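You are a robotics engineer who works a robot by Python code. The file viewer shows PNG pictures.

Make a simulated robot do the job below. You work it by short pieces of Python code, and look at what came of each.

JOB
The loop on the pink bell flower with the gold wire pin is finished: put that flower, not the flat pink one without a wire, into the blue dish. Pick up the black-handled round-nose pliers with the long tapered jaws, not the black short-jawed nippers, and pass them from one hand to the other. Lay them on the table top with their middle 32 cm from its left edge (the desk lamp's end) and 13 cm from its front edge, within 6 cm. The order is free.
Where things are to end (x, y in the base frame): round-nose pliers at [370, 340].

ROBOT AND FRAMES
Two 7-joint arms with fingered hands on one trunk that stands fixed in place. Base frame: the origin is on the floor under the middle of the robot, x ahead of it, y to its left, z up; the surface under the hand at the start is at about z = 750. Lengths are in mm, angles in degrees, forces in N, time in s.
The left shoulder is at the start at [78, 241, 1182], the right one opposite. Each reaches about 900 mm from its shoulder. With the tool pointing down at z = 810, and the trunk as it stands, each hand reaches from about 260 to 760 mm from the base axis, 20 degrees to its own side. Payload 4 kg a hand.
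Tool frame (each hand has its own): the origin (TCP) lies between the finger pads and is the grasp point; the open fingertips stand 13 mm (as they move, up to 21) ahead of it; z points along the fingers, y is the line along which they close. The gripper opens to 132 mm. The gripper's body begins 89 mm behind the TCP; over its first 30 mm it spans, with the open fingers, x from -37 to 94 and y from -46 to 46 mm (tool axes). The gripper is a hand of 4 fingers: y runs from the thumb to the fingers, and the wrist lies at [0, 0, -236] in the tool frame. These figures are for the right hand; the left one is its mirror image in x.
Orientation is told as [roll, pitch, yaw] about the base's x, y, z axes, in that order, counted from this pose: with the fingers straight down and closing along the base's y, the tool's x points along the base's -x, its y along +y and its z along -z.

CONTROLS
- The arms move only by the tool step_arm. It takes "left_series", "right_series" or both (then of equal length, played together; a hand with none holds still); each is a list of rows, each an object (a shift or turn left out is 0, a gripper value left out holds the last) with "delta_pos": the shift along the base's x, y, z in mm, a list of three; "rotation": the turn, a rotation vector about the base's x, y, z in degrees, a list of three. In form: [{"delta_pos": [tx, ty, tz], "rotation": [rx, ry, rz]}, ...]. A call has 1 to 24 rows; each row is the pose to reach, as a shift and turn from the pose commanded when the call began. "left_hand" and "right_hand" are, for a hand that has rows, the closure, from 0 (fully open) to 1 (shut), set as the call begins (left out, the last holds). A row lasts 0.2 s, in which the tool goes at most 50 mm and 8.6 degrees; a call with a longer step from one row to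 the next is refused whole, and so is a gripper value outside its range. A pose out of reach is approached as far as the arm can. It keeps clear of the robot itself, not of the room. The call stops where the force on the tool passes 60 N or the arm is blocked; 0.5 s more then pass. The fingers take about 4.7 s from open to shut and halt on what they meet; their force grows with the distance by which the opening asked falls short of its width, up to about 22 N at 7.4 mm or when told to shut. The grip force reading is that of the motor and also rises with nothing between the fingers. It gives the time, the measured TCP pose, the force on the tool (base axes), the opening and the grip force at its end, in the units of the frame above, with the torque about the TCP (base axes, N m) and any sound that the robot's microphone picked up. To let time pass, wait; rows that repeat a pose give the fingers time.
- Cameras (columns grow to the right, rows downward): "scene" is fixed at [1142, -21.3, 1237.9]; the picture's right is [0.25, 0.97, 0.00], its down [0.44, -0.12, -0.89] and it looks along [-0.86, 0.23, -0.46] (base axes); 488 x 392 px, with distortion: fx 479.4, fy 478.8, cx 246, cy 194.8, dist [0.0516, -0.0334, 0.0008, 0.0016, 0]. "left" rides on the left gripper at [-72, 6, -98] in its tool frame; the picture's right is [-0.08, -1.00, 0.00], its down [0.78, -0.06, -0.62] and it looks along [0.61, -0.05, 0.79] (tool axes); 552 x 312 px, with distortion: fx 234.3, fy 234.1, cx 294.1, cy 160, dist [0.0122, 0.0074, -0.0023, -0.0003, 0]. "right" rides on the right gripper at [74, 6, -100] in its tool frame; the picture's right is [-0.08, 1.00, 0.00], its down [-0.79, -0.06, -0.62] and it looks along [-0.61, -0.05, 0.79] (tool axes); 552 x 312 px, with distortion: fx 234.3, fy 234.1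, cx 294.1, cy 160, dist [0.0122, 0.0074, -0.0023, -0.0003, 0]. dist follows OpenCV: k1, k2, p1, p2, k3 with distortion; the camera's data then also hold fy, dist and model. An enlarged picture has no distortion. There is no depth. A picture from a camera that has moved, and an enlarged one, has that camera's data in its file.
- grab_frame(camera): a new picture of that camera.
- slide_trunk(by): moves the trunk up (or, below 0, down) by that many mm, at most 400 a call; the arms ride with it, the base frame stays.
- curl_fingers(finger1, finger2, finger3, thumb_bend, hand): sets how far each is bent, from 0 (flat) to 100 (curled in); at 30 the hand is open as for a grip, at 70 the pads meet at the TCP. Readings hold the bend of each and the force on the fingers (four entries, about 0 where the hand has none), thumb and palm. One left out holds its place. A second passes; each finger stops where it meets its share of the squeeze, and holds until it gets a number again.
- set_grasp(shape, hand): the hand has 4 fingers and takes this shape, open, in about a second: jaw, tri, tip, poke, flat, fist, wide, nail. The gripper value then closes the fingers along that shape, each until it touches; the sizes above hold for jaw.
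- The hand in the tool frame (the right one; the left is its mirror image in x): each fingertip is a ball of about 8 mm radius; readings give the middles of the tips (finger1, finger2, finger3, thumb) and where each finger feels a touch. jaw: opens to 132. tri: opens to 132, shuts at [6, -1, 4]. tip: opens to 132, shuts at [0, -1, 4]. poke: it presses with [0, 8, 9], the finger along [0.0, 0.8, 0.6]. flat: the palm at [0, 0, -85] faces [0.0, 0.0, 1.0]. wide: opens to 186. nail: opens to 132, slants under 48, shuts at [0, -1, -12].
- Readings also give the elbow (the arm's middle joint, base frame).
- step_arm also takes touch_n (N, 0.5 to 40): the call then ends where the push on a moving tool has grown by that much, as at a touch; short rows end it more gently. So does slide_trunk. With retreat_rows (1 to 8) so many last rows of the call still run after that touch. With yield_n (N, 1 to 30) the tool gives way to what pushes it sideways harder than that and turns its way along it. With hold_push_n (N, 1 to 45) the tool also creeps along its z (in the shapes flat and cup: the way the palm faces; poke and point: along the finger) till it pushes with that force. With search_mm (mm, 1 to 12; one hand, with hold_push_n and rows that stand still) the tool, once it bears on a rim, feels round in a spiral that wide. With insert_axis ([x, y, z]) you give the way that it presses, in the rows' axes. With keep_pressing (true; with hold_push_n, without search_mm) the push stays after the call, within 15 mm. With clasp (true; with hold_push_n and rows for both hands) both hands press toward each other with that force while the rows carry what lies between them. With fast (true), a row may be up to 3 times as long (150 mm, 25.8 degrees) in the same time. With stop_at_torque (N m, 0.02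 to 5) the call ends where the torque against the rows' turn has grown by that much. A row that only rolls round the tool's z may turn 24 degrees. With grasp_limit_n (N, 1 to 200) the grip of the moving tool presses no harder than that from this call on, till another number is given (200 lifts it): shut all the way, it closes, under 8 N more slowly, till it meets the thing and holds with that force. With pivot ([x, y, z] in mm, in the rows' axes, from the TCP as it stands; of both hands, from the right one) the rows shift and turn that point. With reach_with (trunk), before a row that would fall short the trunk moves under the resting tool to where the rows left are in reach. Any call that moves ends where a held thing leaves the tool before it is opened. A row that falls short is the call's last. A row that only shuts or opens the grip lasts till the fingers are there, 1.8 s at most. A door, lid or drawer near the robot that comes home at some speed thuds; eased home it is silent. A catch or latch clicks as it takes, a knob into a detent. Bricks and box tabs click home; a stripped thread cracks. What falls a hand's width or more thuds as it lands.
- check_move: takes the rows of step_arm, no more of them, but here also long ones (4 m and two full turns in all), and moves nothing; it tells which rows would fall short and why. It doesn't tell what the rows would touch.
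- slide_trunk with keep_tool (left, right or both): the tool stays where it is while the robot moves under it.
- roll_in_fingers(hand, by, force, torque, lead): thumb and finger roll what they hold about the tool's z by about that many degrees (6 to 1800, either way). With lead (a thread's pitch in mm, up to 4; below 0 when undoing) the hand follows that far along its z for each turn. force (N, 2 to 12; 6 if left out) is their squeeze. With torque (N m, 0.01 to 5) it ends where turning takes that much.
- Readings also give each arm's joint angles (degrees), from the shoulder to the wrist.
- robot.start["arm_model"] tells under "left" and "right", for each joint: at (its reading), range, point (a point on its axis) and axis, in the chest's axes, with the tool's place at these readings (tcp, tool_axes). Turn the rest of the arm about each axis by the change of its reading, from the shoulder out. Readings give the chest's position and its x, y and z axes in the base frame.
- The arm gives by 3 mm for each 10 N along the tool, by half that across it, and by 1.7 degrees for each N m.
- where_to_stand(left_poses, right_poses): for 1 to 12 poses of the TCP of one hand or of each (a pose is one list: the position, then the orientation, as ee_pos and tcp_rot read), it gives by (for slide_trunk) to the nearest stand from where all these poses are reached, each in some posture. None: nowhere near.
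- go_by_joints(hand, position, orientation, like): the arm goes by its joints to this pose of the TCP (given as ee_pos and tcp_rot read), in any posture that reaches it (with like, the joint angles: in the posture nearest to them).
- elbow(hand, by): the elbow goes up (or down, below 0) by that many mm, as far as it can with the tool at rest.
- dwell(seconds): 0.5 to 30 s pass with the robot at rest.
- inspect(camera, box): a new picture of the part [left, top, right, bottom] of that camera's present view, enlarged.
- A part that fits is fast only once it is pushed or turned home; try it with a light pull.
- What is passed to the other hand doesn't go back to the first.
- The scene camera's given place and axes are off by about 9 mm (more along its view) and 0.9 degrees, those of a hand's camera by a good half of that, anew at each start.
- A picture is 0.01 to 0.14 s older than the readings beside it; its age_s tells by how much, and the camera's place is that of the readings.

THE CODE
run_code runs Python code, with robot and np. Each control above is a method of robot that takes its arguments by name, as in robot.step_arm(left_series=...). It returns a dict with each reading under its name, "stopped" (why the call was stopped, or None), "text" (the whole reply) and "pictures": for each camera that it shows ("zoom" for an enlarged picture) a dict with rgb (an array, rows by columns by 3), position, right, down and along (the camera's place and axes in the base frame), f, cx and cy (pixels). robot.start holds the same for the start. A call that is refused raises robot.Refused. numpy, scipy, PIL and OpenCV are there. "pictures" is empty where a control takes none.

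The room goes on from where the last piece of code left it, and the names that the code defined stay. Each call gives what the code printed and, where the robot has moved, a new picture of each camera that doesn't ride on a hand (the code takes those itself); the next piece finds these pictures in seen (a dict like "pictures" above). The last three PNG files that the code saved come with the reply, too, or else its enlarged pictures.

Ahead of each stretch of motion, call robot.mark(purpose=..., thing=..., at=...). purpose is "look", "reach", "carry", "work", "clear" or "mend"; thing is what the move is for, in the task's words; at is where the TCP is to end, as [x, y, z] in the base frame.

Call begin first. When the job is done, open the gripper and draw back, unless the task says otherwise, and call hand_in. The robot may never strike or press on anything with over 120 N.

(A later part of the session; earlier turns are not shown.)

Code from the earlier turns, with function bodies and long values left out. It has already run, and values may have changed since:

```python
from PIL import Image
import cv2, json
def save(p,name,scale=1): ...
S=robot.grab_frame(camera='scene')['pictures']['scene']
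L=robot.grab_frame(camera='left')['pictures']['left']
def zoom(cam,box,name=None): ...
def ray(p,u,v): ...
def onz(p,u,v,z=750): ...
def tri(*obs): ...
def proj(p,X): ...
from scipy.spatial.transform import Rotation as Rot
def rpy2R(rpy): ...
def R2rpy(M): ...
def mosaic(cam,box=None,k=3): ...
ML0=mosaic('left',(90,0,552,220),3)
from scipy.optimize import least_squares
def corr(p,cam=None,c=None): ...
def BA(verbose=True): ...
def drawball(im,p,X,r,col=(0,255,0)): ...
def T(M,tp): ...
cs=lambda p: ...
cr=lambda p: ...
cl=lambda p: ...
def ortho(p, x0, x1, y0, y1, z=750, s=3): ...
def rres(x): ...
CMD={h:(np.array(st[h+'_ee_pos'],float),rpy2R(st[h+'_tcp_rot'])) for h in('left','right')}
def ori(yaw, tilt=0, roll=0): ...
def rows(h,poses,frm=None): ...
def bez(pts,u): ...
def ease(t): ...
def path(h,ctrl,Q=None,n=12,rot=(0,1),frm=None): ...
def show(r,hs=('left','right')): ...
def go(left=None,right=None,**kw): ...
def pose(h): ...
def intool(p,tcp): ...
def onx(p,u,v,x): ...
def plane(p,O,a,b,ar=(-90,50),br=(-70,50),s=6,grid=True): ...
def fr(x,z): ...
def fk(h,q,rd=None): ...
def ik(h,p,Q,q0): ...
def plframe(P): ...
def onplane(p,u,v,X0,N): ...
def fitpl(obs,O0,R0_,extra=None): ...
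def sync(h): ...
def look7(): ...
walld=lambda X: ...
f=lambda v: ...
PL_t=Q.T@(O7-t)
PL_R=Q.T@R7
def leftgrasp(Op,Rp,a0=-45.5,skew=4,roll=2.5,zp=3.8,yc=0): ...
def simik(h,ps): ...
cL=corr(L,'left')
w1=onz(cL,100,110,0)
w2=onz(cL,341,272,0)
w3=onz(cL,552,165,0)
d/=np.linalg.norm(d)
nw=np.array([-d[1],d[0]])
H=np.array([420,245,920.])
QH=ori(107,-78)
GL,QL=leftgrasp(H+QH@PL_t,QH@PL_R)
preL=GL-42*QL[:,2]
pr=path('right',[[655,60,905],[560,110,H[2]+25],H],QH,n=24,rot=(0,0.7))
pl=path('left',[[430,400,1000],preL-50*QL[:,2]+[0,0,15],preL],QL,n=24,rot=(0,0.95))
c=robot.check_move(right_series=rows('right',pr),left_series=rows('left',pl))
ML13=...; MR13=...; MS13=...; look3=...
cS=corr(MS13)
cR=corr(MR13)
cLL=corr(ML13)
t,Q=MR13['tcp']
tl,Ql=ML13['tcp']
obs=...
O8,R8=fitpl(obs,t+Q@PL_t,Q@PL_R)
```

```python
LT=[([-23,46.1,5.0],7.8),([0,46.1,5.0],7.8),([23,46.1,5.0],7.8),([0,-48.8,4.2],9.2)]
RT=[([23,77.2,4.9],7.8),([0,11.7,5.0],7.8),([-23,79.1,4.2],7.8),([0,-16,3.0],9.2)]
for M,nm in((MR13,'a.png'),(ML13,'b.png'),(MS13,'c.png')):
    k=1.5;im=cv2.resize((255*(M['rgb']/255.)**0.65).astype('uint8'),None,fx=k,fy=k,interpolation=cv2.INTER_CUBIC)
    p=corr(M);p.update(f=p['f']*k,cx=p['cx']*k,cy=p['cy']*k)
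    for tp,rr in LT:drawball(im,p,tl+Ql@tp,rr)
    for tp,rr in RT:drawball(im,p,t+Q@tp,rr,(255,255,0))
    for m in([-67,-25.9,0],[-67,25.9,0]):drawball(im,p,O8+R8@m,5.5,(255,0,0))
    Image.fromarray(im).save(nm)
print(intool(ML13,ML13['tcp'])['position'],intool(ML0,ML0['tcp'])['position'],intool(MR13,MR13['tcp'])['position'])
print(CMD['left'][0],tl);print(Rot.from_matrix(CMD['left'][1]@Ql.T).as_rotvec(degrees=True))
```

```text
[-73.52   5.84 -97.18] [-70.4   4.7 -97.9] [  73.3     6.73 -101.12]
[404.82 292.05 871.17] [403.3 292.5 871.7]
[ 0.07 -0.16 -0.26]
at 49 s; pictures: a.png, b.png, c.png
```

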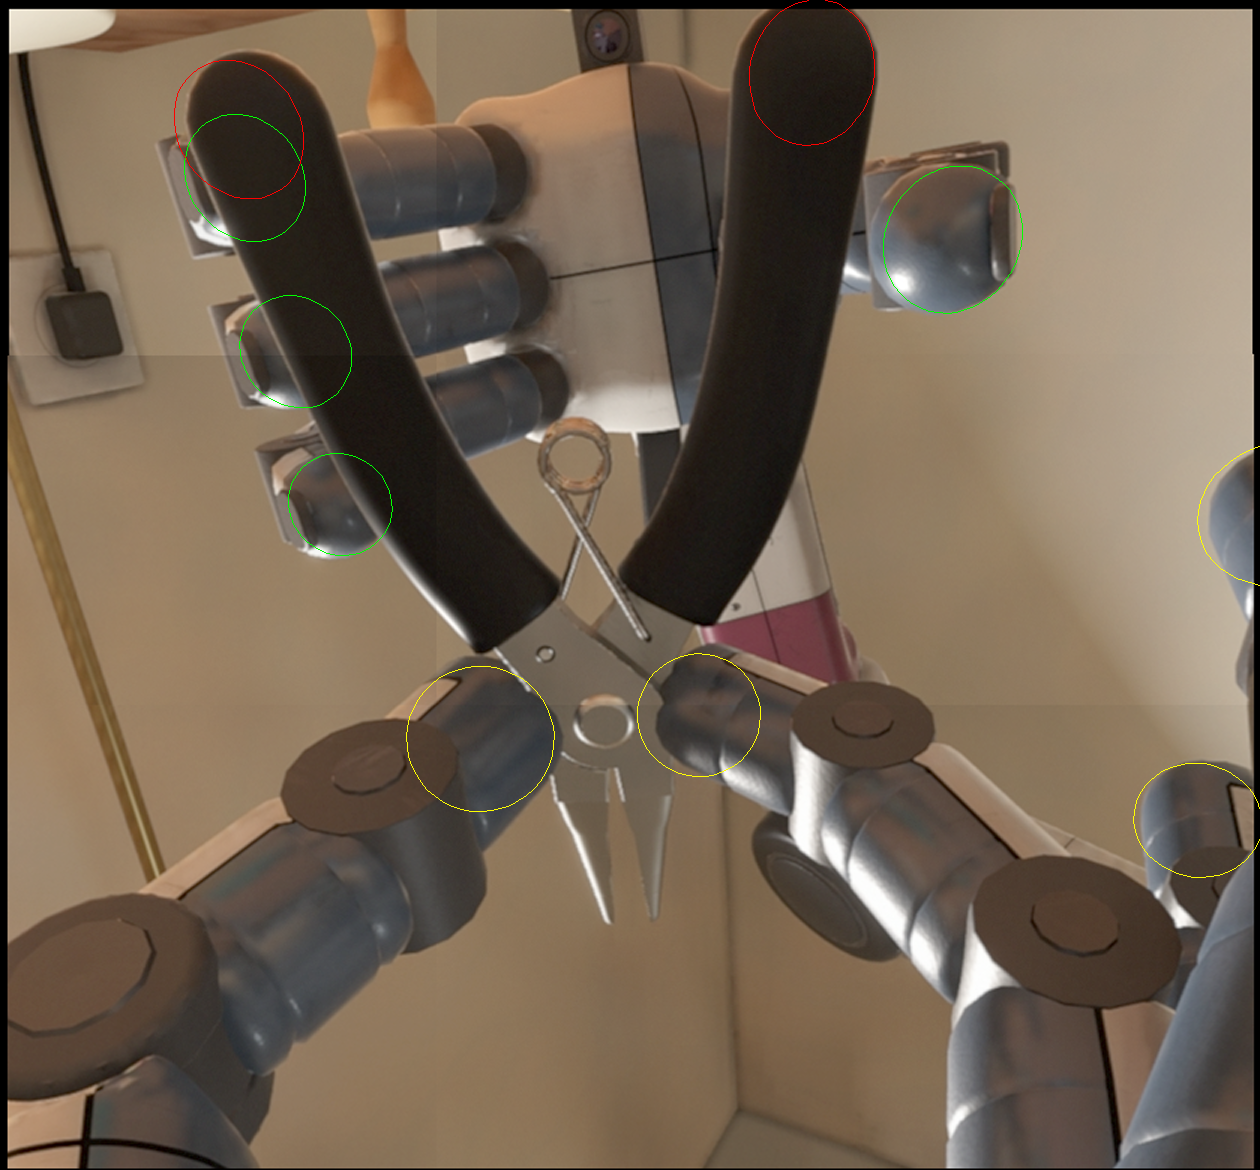

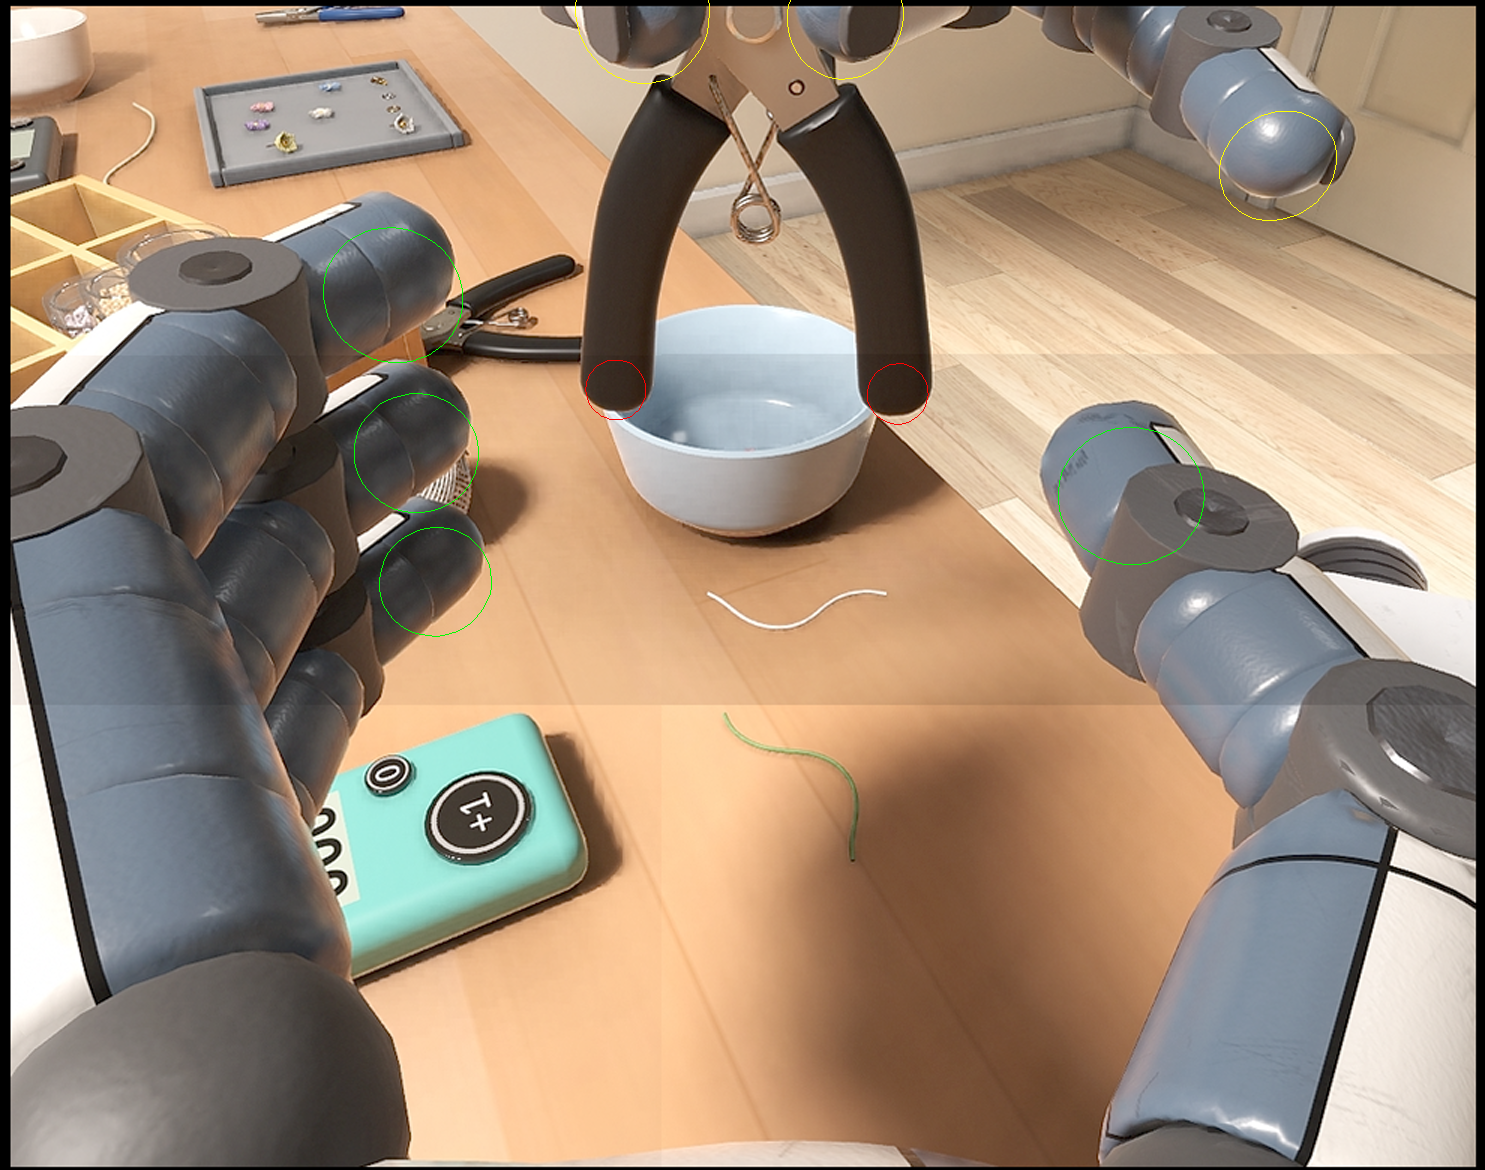

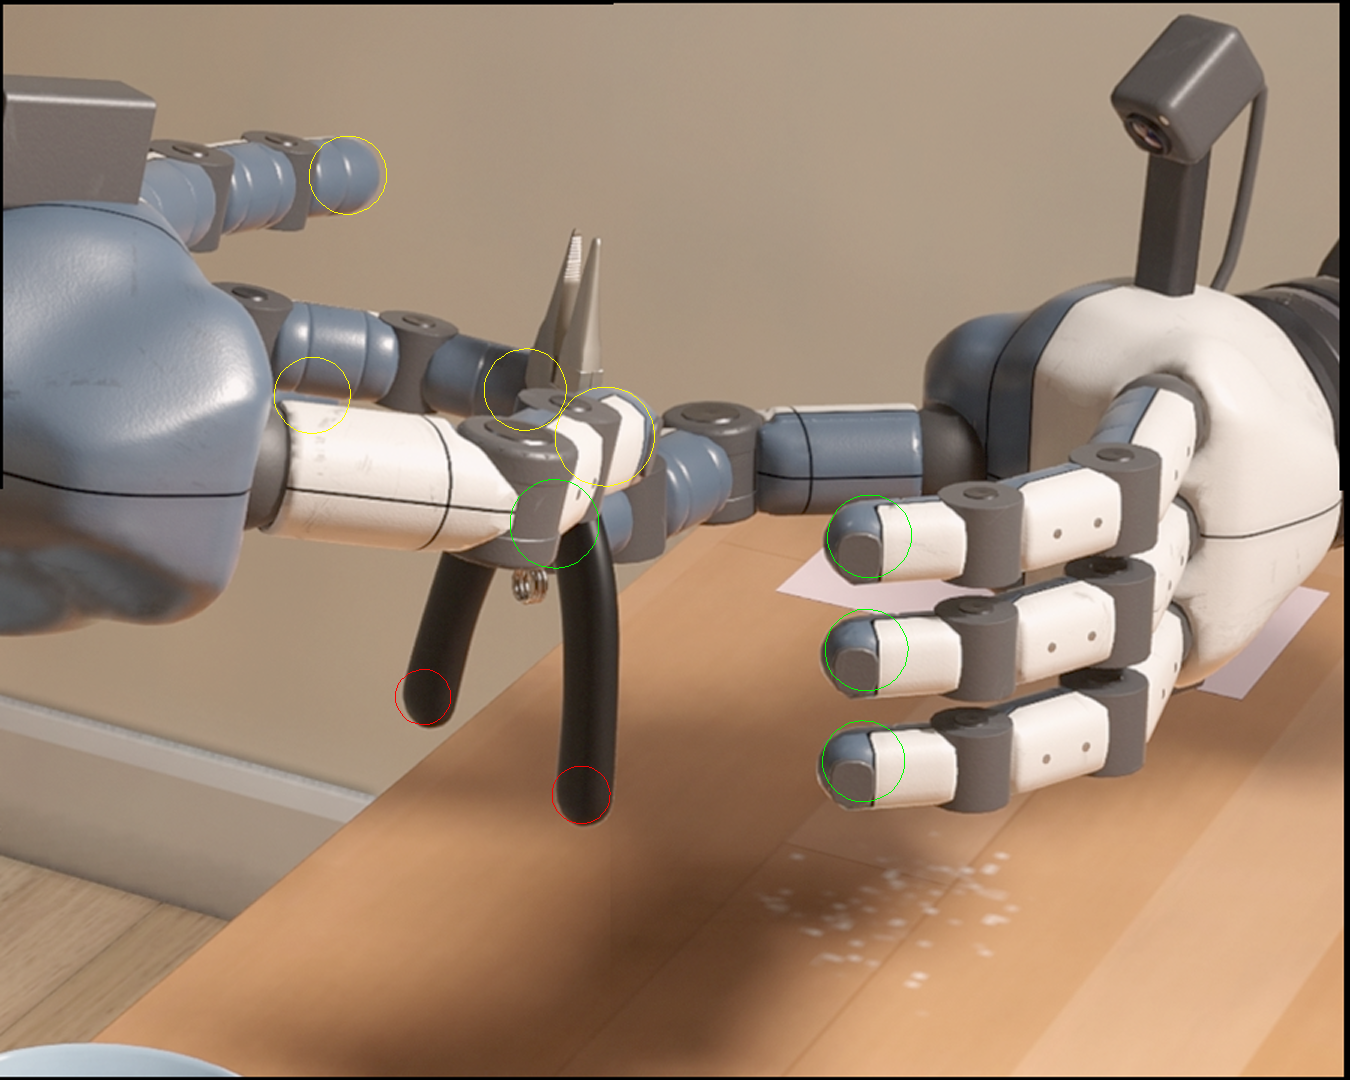

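```python
# left camera in its tool frame, corrected by its own fingertips
qL=intool(cLL,(tl,Ql))
ob=[((257,172),[-23,46.1,5.0]),((272,280),[0,46.1,5.0]),((285,368),[23,46.1,5.0]),((744,314),[0,-48.8,4.2])]
def f(x):
    p=dict(qL,position=qL['position']+x);return np.concatenate([proj(p,X)-uv for uv,X in ob]+[x/3])
s=least_squares(f,np.zeros(3));print(s.x,s.fun);qL['position']=qL['position']+s.x
def leftcam(M):
    t_,Q_=M['tcp'];return dict(M,position=t_+Q_@qL['position'],right=Q_@qL['right'],down=Q_@qL['down'],along=Q_@qL['along'])
cL2=leftcam(ML13)
obs2=[(cL2 if p is cLL else p,uv,m) for p,uv,m in obs]
O8,R8=fitpl(obs2,O8,R8);print(O8,R8.T)
print('in left tool: grip pt',Ql.T@(O8-45.5*R8[:,0]-tl),'axes',(Ql.T@R8).T)
sync('left')
GL,QL=leftgrasp(O8,R8,a0=-45.5,skew=4,roll=1.8,zp=3.5,yc=-1)
pl=path('left',[GL-22*QL[:,2],GL],QL,n=8,rot=(0,0.75))
c=robot.check_move(left_series=rows('left',pl));print(GL,c['text'])
if c['text'].startswith('every row'):
    robot.mark(purpose='reach',thing='round-nose pliers in the right hand',at=GL.round(0).tolist())
    r=go(left=pl);show(r,['right'])
    MR14,ML14,MS14=look3()
```

```text
[ 2.76 -1.55 -3.02] [-0.83  2.43  0.08  1.16  0.06  0.19  0.85 -4.04  0.92 -0.52 -1.01]
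fit residuals mm [-0.1 -0.3 -0.1 -0.4  0.1  0.8  0.2  0.1  0.4  0.2  0.2 -0.   0.  -0.
  0.3 -0.3  0.2  0.4  0.2  0.2  1.1 -0.4 -0.6 -0.2  0.3 -0.3 -0.6  0.
 -0.7  0.1]
[418.51 249.22 916.41] [[-0.05  0.12  0.99]
 [-0.96 -0.29 -0.01]
 [ 0.29 -0.95  0.13]]
in left tool: grip pt [ 0.64 -0.07 51.77] axes [[-0.99  0.09 -0.13]
 [-0.08 -1.   -0.04]
 [-0.13 -0.03  0.99]]
sync left [404.82 292.05 871.17] -> [404.37 292.01 871.58] measured [403.3 292.5 871.7]
[420.39 247.3  870.9 ] every row is in reach
left fingertips at the last pose, as now bent (base frame): [[463.0, 260.0, 898.0], [466.0, 257.0, 875.0], [469.0, 255.0, 852.0], [377.0, 227.0, 868.0]]
t 50.5 stopped: None
  left_ee_pos [421.1, 246.1, 870.1]
  left_tcp_rot [149.9, -81.3, 139.1]
  left_force [0.1, -0.4, 0.7]
  left_wrist_torque [-0.03, -0.02, 0.0]
  left_finger_gap 76.9
  left_gripper_force 0.1
  left_shape jaw
  left_bend [47.0, 47.0, 47.0, 47.0]
  left_finger forces [0.0, 0.0, 0.0, 0.0, 0.0, 0.0]
  left_fingertips [[-23.1, 45.8, 4.8], [0.2, 45.6, 4.7], [23.5, 46.9, 5.4], [-1.0, -48.8, 4.6]]
  left_joint angles [91.6, 60.3, 24.1, 95.5, 48.6, -77.4, -86.9]
  left_elbow [254.9, 533.5, 1139.1]
  left joints allow a turn about the tool's z of [90.0, -270.0]
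  chest position [58.8, -0.3, 1183.0]
t 50.5 stopped: None
  right_ee_pos [420.0, 245.1, 919.9]
  right_tcp_rot [-1.0, -78.1, 107.9]
  right_force [-0.6, 0.4, -0.6]
  right_wrist_torque [0.04, 0.01, -0.02]
  right_finger_gap 11.3
  right_gripper_force 6.9
  right_shape tip
  right_bend [27.0, 68.0, 25.0, 66.0]
  right_finger forces [0.0, 6.3, 0.0, 0.0, 6.2, 0.0]
  right_fingertips [[23.4, 77.2, 5.1], [0.2, 11.7, 5.0], [-23.3, 79.1, 4.2], [0.0, -16.0, 2.5]]
  right_touch [None, [0.7, 7.4, 5.4], None, [0.8, -9.2, 3.5]]
  right_joint angles [65.5, 10.1, 94.4, 84.1, 134.9, 33.5, 10.2]
  right_elbow [370.7, -273.1, 1005.0]
  left joints allow a turn about the tool's z of [90.0, -270.0]
  chest position [58.8, -0.3, 1183.0]
at 51 s; pictures: scene, mr.png, ml.png, ms.png
```

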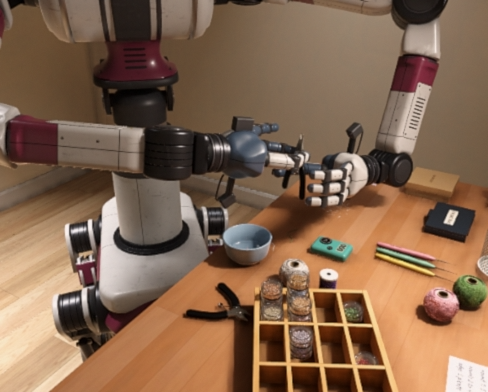

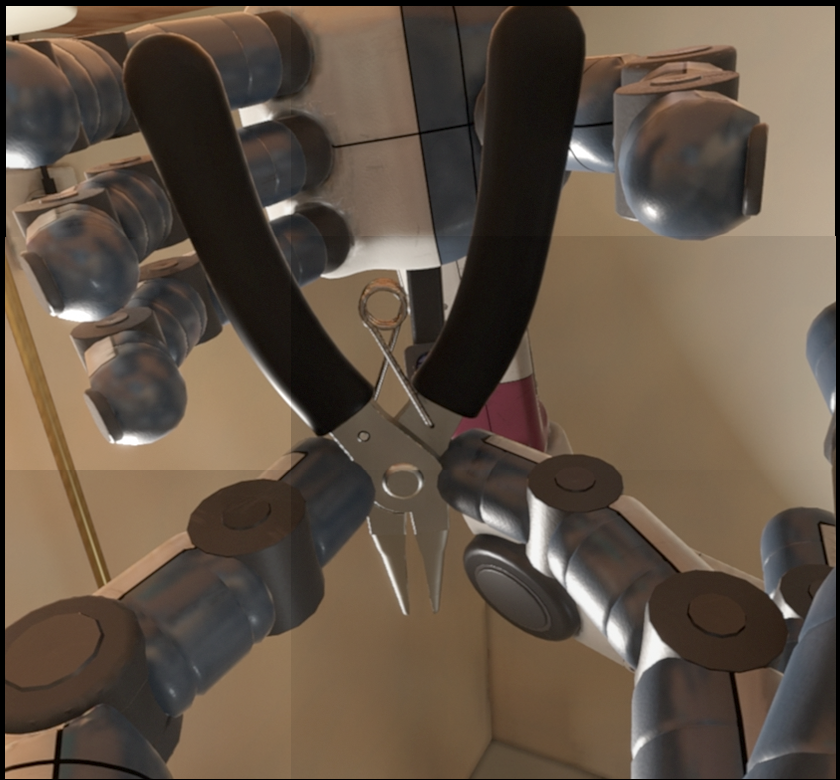

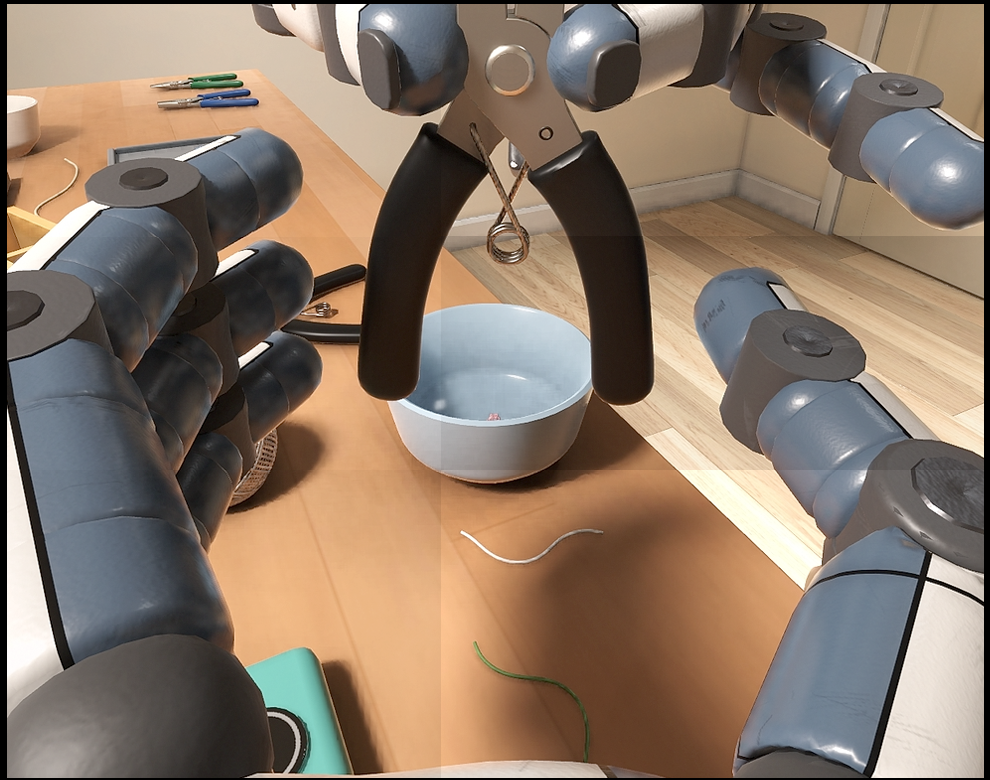

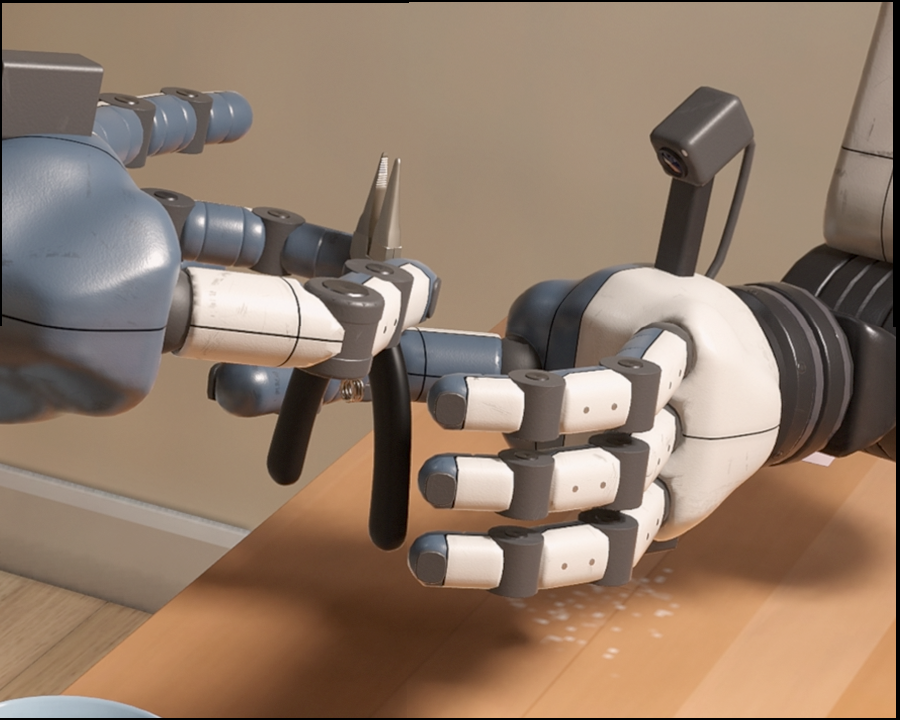

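```python
cS=corr(MS14);cR=corr(MR14);cL2=leftcam(ML14);t,Q=MR14['tcp'];tl,Ql=ML14['tcp']
obs=[(cS,(398,161),(36.5,-3.2,0)),(cS,(384,155),(36.5,3.2,0)),(cS,(388,528),(-67,-25.9,0)),(cS,(284,463),(-67,25.9,0)),(cS,(351,388),(-33,0,0)),
     (cR,(406,612),(36.5,-3.2,0)),(cR,(436,610),(36.5,3.2,0)),(cR,(383,303),(-33,0,0)),(cR,(403,481),(0,0,4.2)),(cR,(168,75),(-67,-25.9,0)),(cR,(538,45),(-67,25.9,0)),
     (cL2,(388,376),(-67,-25.9,0)),(cL2,(623,379),(-67,25.9,0)),(cL2,(508,243),(-33,0,0)),(cL2,(511,71),(0,0,-4.2))]
O9,R9=fitpl(obs,O8,R8);print(O9,R9.T)
for tp,_ in LT:print('by readings',R9.T@(tl+Ql@tp-O9))
for nm,o in (('Lf1',[(cS,455,401),(cR,138,396),(cL2,257,172)]),('Lf2',[(cS,445,481),(cR,82,265),(cL2,272,280)]),('Lf3',[(cS,435,559),(cR,14,105),(cL2,285,368)]),('Lthumb',[(cS,243,388),(cR,688,170),(cL2,744,314)])):
    X,e=tri(*o);print(nm,R9.T@(X-O9),e)
```

```text
fit residuals mm [ 0.1 -0.3  0.1 -0.4  0.4  0.9  0.1  0.7  0.7  0.3 -0.1  0.  -0.2  0.1
 -0.2 -0.1 -0.2  0.5 -0.4  0.4  0.6 -0.4  0.1 -0.3  1.  -0.2  0.4 -0.2
  0.4  0.1]
[418.87 249.03 916.5 ] [[-0.05  0.13  0.99]
 [-0.95 -0.3  -0.01]
 [ 0.3  -0.95  0.14]]
by readings [-20.32 -45.28   1.18]
by readings [-43.27 -46.88   0.95]
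by readings [-66.21 -48.48   0.72]
by readings [-49.87  47.78   2.27]
Lf1 [-19.86 -44.71   0.92] [0.2, 0.2, 0.3]
Lf2 [-42.99 -46.43   0.83] [0.2, 0.3, 0.4]
Lf3 [-65.9  -48.     0.62] [0.5, 0.5, 0.4]
Lthumb [-50.01  47.34   2.16] [0.8, 0.8, 0.7]
at 51 s; pictures: none, as the robot has not moved
```

```python
r=go(left=[CMD['left']],left_hand=1.0,grasp_limit_n=6.5);show(r,['right'])
MR15,ML15,MS15=look3()
```

```text
t 52.8 stopped: None
  left_ee_pos [421.2, 246.2, 869.8]
  left_tcp_rot [149.9, -81.4, 139.1]
  left_force [0.4, 0.7, -0.6]
  left_mean force [0.27, -0.08, 0.09]
  left_wrist_torque [0.0, 0.03, -0.01]
  left_finger_gap 47.3
  left_gripper_force 6.0
  left_shape jaw
  left_bend [59.0, 57.0, 57.0, 54.0]
  left_finger forces [2.1, 1.5, 0.4, 0.0, 3.4, 0.0]
  left_fingertips [[-22.9, 25.4, 5.6], [0.1, 29.1, 5.2], [22.8, 30.1, 5.1], [0.6, -35.2, 3.2]]
  left_touch [[-20.9, 20.6, 4.5], [-0.3, 23.9, 2.9], [22.9, 23.0, 1.7], [0.9, -26.4, 1.0]]
  left_joint angles [91.6, 60.3, 24.1, 95.5, 48.6, -77.3, -86.9]
  left_elbow [254.9, 533.5, 1139.1]
  left joints allow a turn about the tool's z of [90.0, -270.0]
  chest position [58.9, -0.3, 1183.0]
  heard thud
t 52.8 stopped: None
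  right_ee_pos [420.0, 245.3, 920.1]
  right_tcp_rot [-0.9, -78.1, 107.9]
  right_force [-0.3, -0.1, -0.3]
  right_mean force [-0.21, 0.06, -0.31]
  right_wrist_torque [-0.01, 0.02, -0.01]
  right_finger_gap 11.2
  right_gripper_force 7.3
  right_shape tip
  right_bend [27.0, 68.0, 25.0, 66.0]
  right_finger forces [0.0, 6.7, 0.0, 0.0, 5.9, 0.0]
  right_fingertips [[23.4, 77.2, 5.1], [0.2, 11.7, 5.0], [-23.3, 79.1, 4.2], [0.0, -16.0, 2.5]]
  right_touch [None, [0.5, 7.8, 5.2], None, [-0.1, -9.2, 4.2]]
  right_joint angles [65.6, 10.1, 94.4, 84.1, 134.9, 33.5, 10.2]
  right_elbow [370.7, -273.1, 1005.0]
  left joints allow a turn about the tool's z of [90.0, -270.0]
  chest position [58.9, -0.3, 1183.0]
  heard thud
at 53 s; pictures: scene, mr.png, ml.png, ms.png
```

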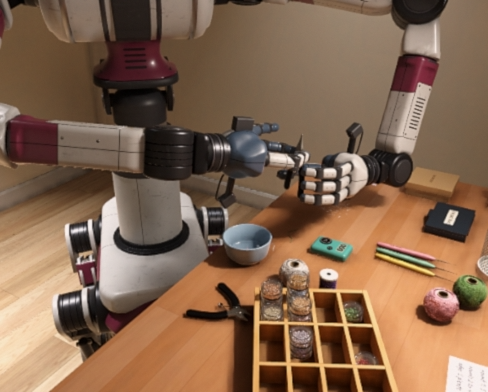

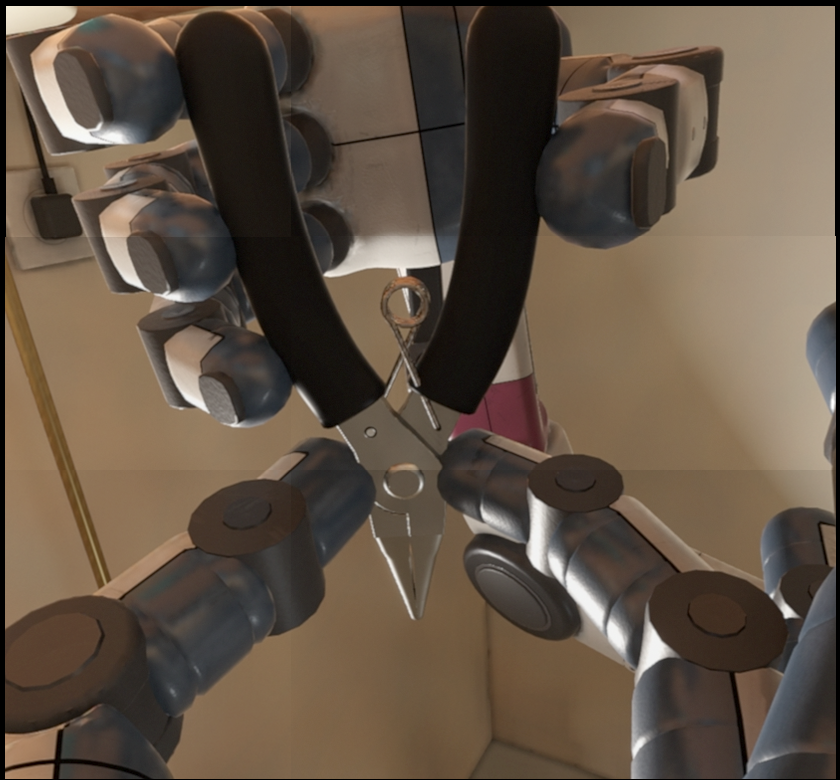

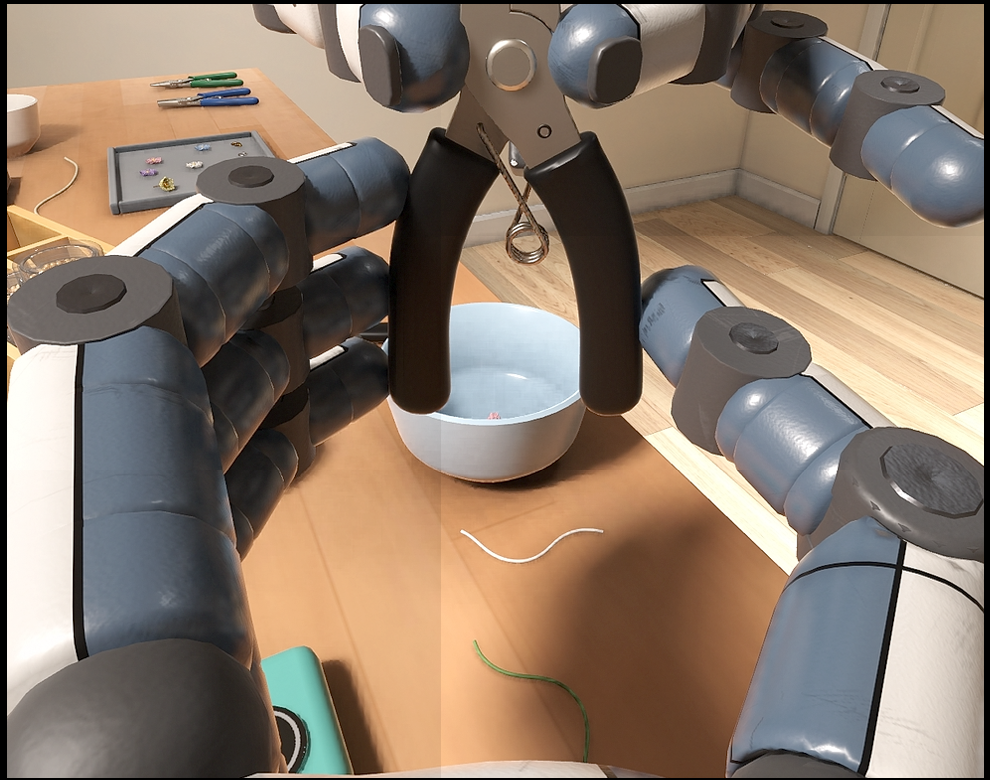

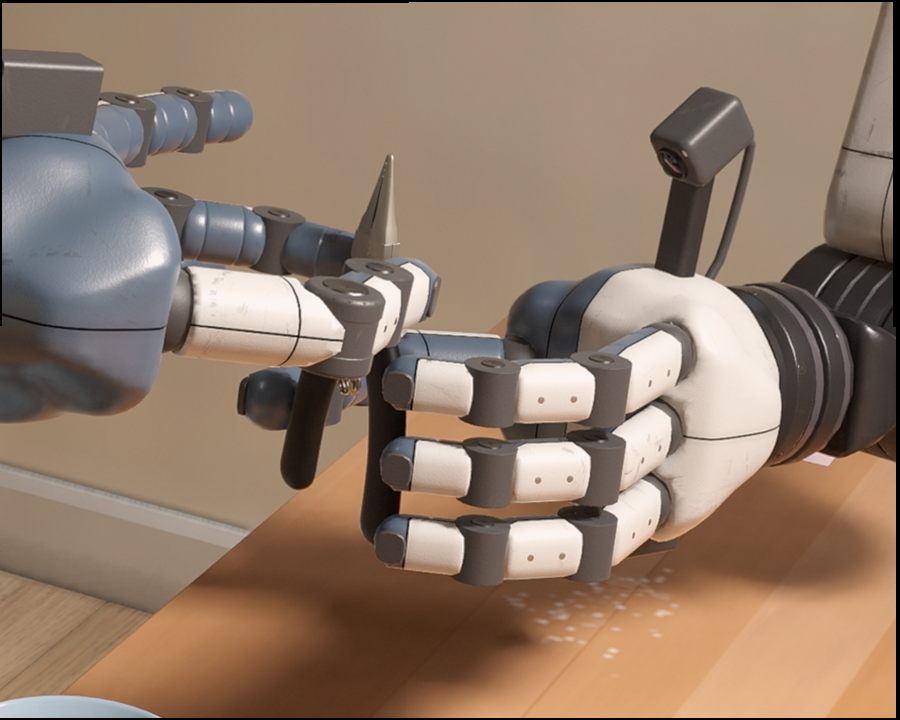

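```python
robot.mark(purpose='clear',thing='round-nose pliers',at=[470,60,960])
r=go(right=[CMD['right']],right_hand=0.8);show(r,['left'])
MR16,ML16,MS16=look3()
```

```text
t 54.3 stopped: None
  right_ee_pos [420.0, 245.2, 919.9]
  right_tcp_rot [-1.0, -78.1, 107.9]
  right_force [-0.4, 0.1, -0.1]
  right_mean force [-0.45, 0.04, 0.28]
  right_wrist_torque [0.01, -0.04, -0.02]
  right_finger_gap 24.6
  right_gripper_force 0.0
  right_shape tip
  right_bend [2.0, 62.0, 2.0, 62.0]
  right_finger forces [0.0, 0.0, 0.0, 0.0, 0.1, 0.1]
  right_fingertips [[22.7, 101.5, -10.8], [-0.1, 21.1, 5.9], [-22.4, 102.2, -11.4], [0.0, -21.7, 4.7]]
  right_joint angles [65.6, 10.1, 94.4, 84.1, 134.9, 33.5, 10.2]
  right_elbow [370.7, -273.1, 1005.0]
  right joints allow a turn about the tool's z of [180.0, -190.0]
  chest position [58.9, -0.3, 1183.0]
t 54.3 stopped: None
  left_ee_pos [421.1, 246.3, 869.9]
  left_tcp_rot [149.8, -81.3, 139.1]
  left_force [0.8, -0.4, 0.8]
  left_mean force [0.15, 0.26, 0.03]
  left_wrist_torque [0.05, -0.02, -0.02]
  left_finger_gap 46.0
  left_gripper_force 6.4
  left_shape jaw
  left_bend [59.0, 57.0, 57.0, 54.0]
  left_finger forces [2.6, 1.9, 0.8, 0.0, 5.0, 0.0]
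  left_fingertips [[-22.9, 25.4, 5.6], [0.1, 29.1, 5.2], [22.8, 30.1, 5.1], [0.6, -35.2, 3.2]]
  left_touch [[-21.3, 19.4, 3.7], [0.5, 23.0, 2.9], [23.1, 22.7, 1.6], [1.0, -27.6, 1.2]]
  left_joint angles [91.6, 60.3, 24.1, 95.5, 48.6, -77.3, -86.9]
  left_elbow [254.9, 533.5, 1139.1]
  right joints allow a turn about the tool's z of [180.0, -190.0]
  chest position [58.9, -0.3, 1183.0]
at 54 s; pictures: scene, mr.png, ml.png, ms.png
```

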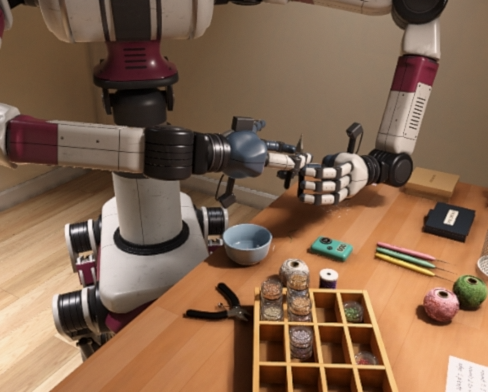

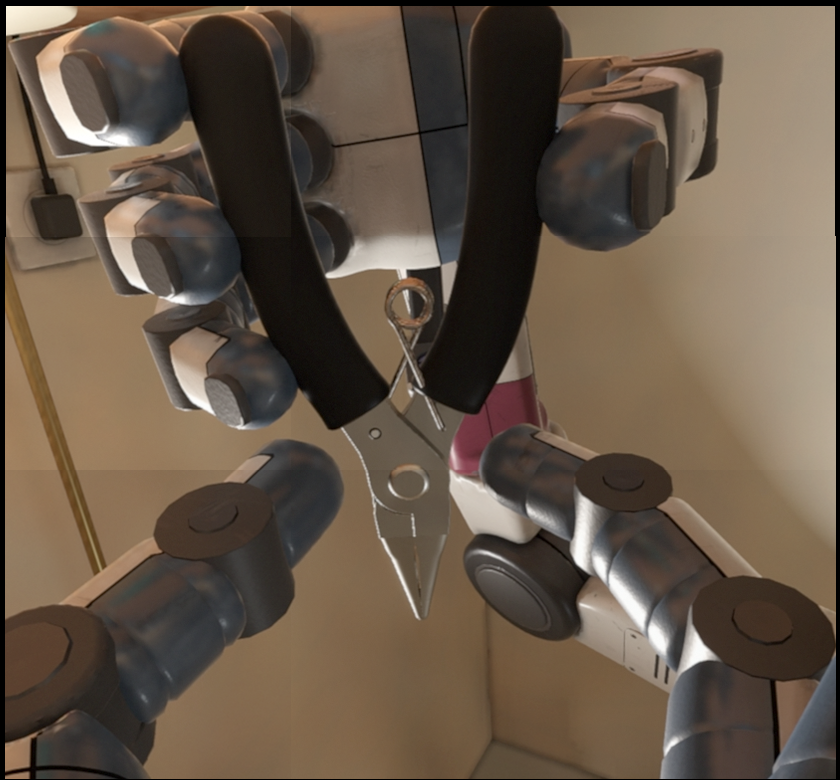

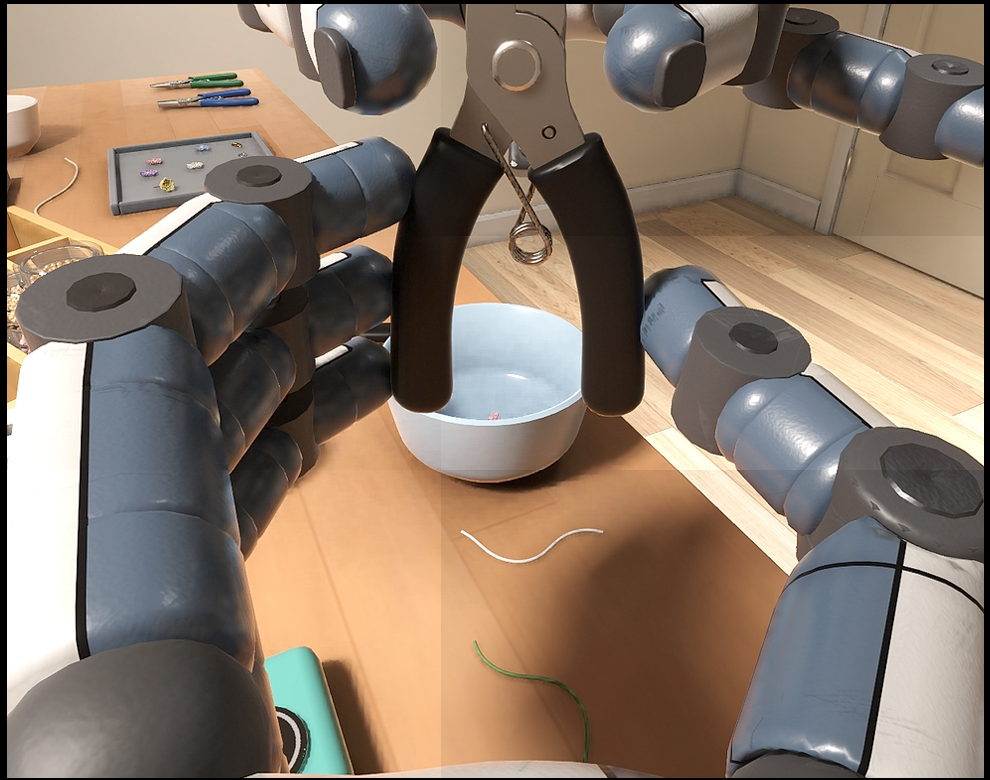

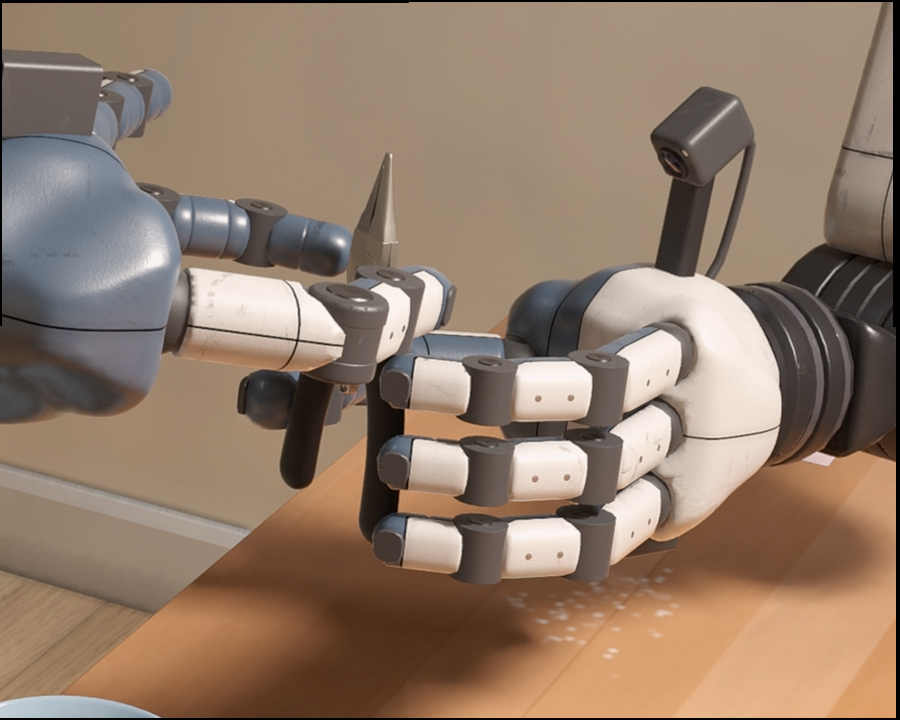

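```python
sync('left')
QP=ori(-60);TP=np.array([370,340,0.])-QP@[-28.6,-0.5,0];TP[2]=771
p,Q=CMD['left']
pl=[CMD['left']]*1+path('left',[p-45*Q[:,2],TP+[0,0,85],TP],QP,n=23,rot=(0.05,0.93))
p,Q=CMD['right'];RE=np.array([490,20,1000.])
pr=path('right',[p-90*Q[:,2],RE],ori(100,-65),n=14,rot=(0.25,1));pr+=[pr[-1]]*10
c=robot.check_move(right_series=rows('right',pr),left_series=rows('left',pl));print(TP,c['text'])
if c['text'].startswith('every row'):
    robot.mark(purpose='carry',thing='round-nose pliers',at=[round(TP[0]),round(TP[1]),764])
    r=go(right=pr,left=pl,right_hand=0.0)
    ML17=mosaic('left',None,2);ML17['tcp']=pose('left');save(ML17,'ml.png')
    MS17=mosaic('scene',(240,140,400,270),5);save(MS17,'ms.png')
```

```text
sync left [420.39 247.3  870.9 ] -> [421.34 247.44 871.12] measured [421.1 246.3 869.9]
[356.13 365.02 771.  ] every row is in reach
left fingertips at the last pose, as now bent (base frame): [[390.0, 358.0, 766.0], [381.0, 380.0, 766.0], [370.0, 400.0, 766.0], [326.0, 348.0, 768.0]]
right fingertips at the last pose, as now bent (base frame): [[394.0, -17.0, 984.0], [468.0, 22.0, 997.0], [389.0, 1.0, 1026.0], [511.0, 27.0, 998.0]]
t 59.6 stopped: None
  left_ee_pos [356.0, 365.6, 770.5]
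  left_tcp_rot [0.2, 0.0, -59.9]
  left_force [-0.7, -0.4, 0.3]
  left_wrist_torque [-0.01, -0.04, -0.02]
  left_finger_gap 46.0
  left_gripper_force 6.8
  left_shape jaw
  left_bend [59.0, 57.0, 57.0, 54.0]
  left_finger forces [2.8, 1.9, 0.9, 0.1, 5.1, 0.0]
  left_fingertips [[-22.9, 25.4, 5.6], [0.1, 29.1, 5.2], [22.8, 30.1, 5.1], [0.6, -35.2, 3.2]]
  left_touch [[-22.2, 19.9, 4.4], [0.4, 22.7, 2.9], [23.3, 23.6, 1.4], [0.7, -27.6, 0.2]]
  left_joint angles [130.0, 31.0, -7.1, 126.6, 54.7, 12.9, -54.1]
  left_elbow [336.9, 420.4, 1319.9]
  right_ee_pos [490.7, 19.6, 999.4]
  right_tcp_rot [0.1, -65.1, 100.2]
  right_force [-0.1, 1.4, 0.2]
  right_wrist_torque [-0.03, 0.01, 0.01]
  right_finger_gap 131.6
  right_gripper_force 0.1
  right_shape tip
  right_bend [1.0, 30.0, 0.0, 30.0]
  right_finger forces [0.0, 0.0, 0.0, 0.0, 0.0, 0.0]
  right_fingertips [[22.9, 101.8, -12.0], [0.1, 74.2, 4.6], [-22.4, 103.2, -11.5], [-0.9, -75.9, 4.1]]
  right_joint angles [82.4, 42.4, 94.2, 102.5, 135.8, 44.6, 23.1]
  right_elbow [344.6, -449.8, 1119.6]
  left joints allow a turn about the tool's z of [270.0, -260.0]
  right joints allow a turn about the tool's z of [170.0, -210.0]
  chest position [58.1, 0.3, 1184.3]
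at 60 s; pictures: scene, ml.png, ms.png
```

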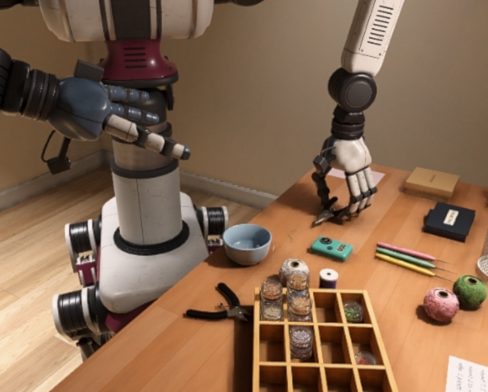

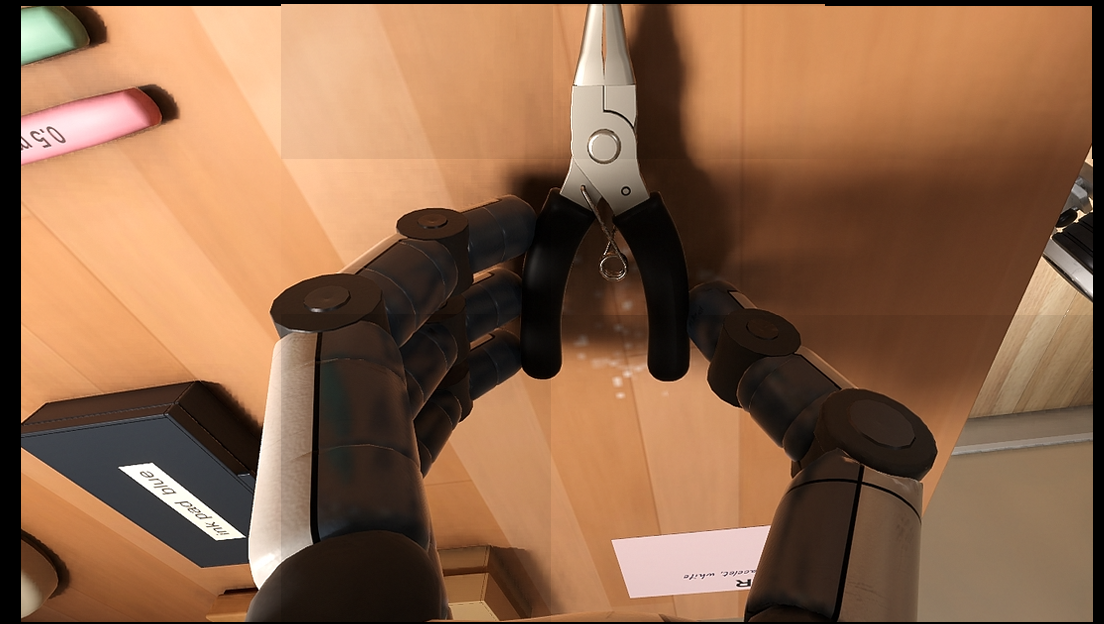

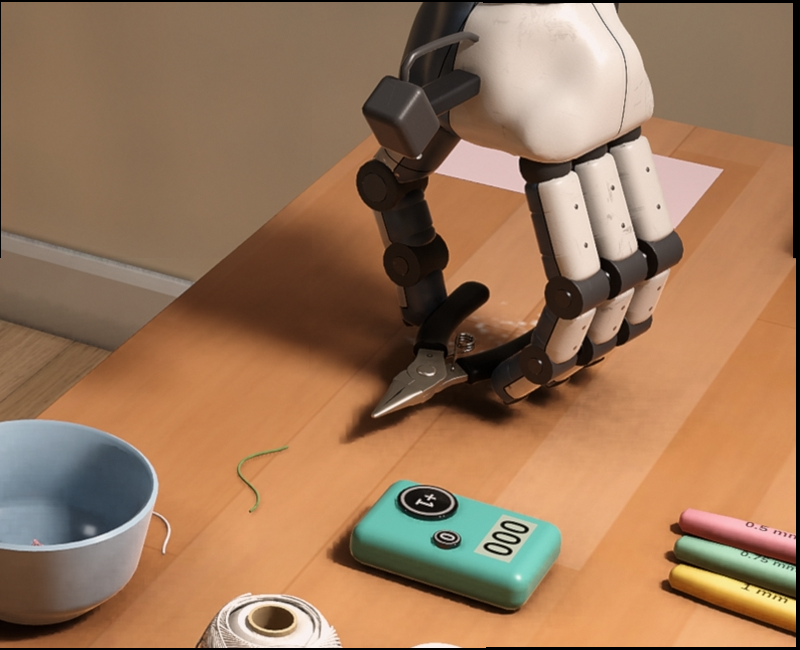

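```python
p,Q=CMD['left']
r=go(left=[(p+[0,0,-d],Q) for d in (3,5,6.5,7.7,8.9,10)],touch_n=2.2)
robot.mark(purpose='clear',thing='round-nose pliers',at=[400,400,960])
r=go(left=[CMD['left']],left_hand=0.4)
ML18=mosaic('left',None,2);ML18['tcp']=pose('left');save(ML18,'ml.png')
MS18=mosaic('scene',(240,140,400,270),5);save(MS18,'ms.png')
```

```text
t 61.1 stopped: stopped in row 5 (left hand): the force on the tool changed by as much as was asked; the commanded pose now lies on the row's line, as far along as the tool got
  left_ee_pos [357.3, 365.5, 764.5]
  left_tcp_rot [0.2, 0.0, -59.9]
  left_force [0.2, -0.5, 0.7]
  left_wrist_torque [0.0, -0.01, -0.01]
  left_finger_gap 45.4
  left_gripper_force 6.8
  left_shape jaw
  left_bend [60.0, 58.0, 58.0, 55.0]
  left_finger forces [3.2, 1.9, 1.1, 0.1, 5.2, 0.0]
  left_fingertips [[-23.5, 24.6, 5.4], [0.4, 27.7, 5.2], [23.3, 29.1, 3.7], [-0.9, -34.6, 3.3]]
  left_touch [[-21.2, 19.5, 6.1], [0.9, 21.8, 3.5], [23.4, 22.3, 1.8], [1.3, -27.8, 2.0]]
  left_joint angles [127.9, 32.8, -5.4, 125.5, 55.3, 14.6, -55.7]
  left_elbow [336.6, 432.0, 1313.1]
  left joints allow a turn about the tool's z of [270.0, -260.0]
  chest position [56.2, 1.0, 1186.7]
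  stopped in row 5 (left hand) the force on the tool changed by as much as was asked; the commanded pose now lies on the row's line, as far along as the tool got
t 62.6 stopped: None
  left_ee_pos [357.3, 365.5, 764.5]
  left_tcp_rot [0.2, 0.0, -59.9]
  left_force [0.8, -0.2, -0.5]
  left_mean force [-0.1, -0.04, 0.3]
  left_wrist_torque [-0.04, -0.03, 0.05]
  left_finger_gap 80.8
  left_gripper_force 0.0
  left_shape jaw
  left_bend [45.0, 46.0, 46.0, 45.0]
  left_finger forces [0.0, 0.0, 0.0, 0.1, 0.0, 0.1]
  left_fingertips [[-21.9, 49.1, 4.8], [0.7, 47.7, 5.7], [23.1, 48.3, 5.1], [-0.6, -49.9, 3.4]]
  left_joint angles [127.9, 32.8, -5.4, 125.5, 55.4, 14.5, -55.7]
  left_elbow [335.2, 430.6, 1310.0]
  left joints allow a turn about the tool's z of [270.0, -260.0]
  chest position [56.3, 1.0, 1186.8]
at 63 s; pictures: scene, ml.png, ms.png
```

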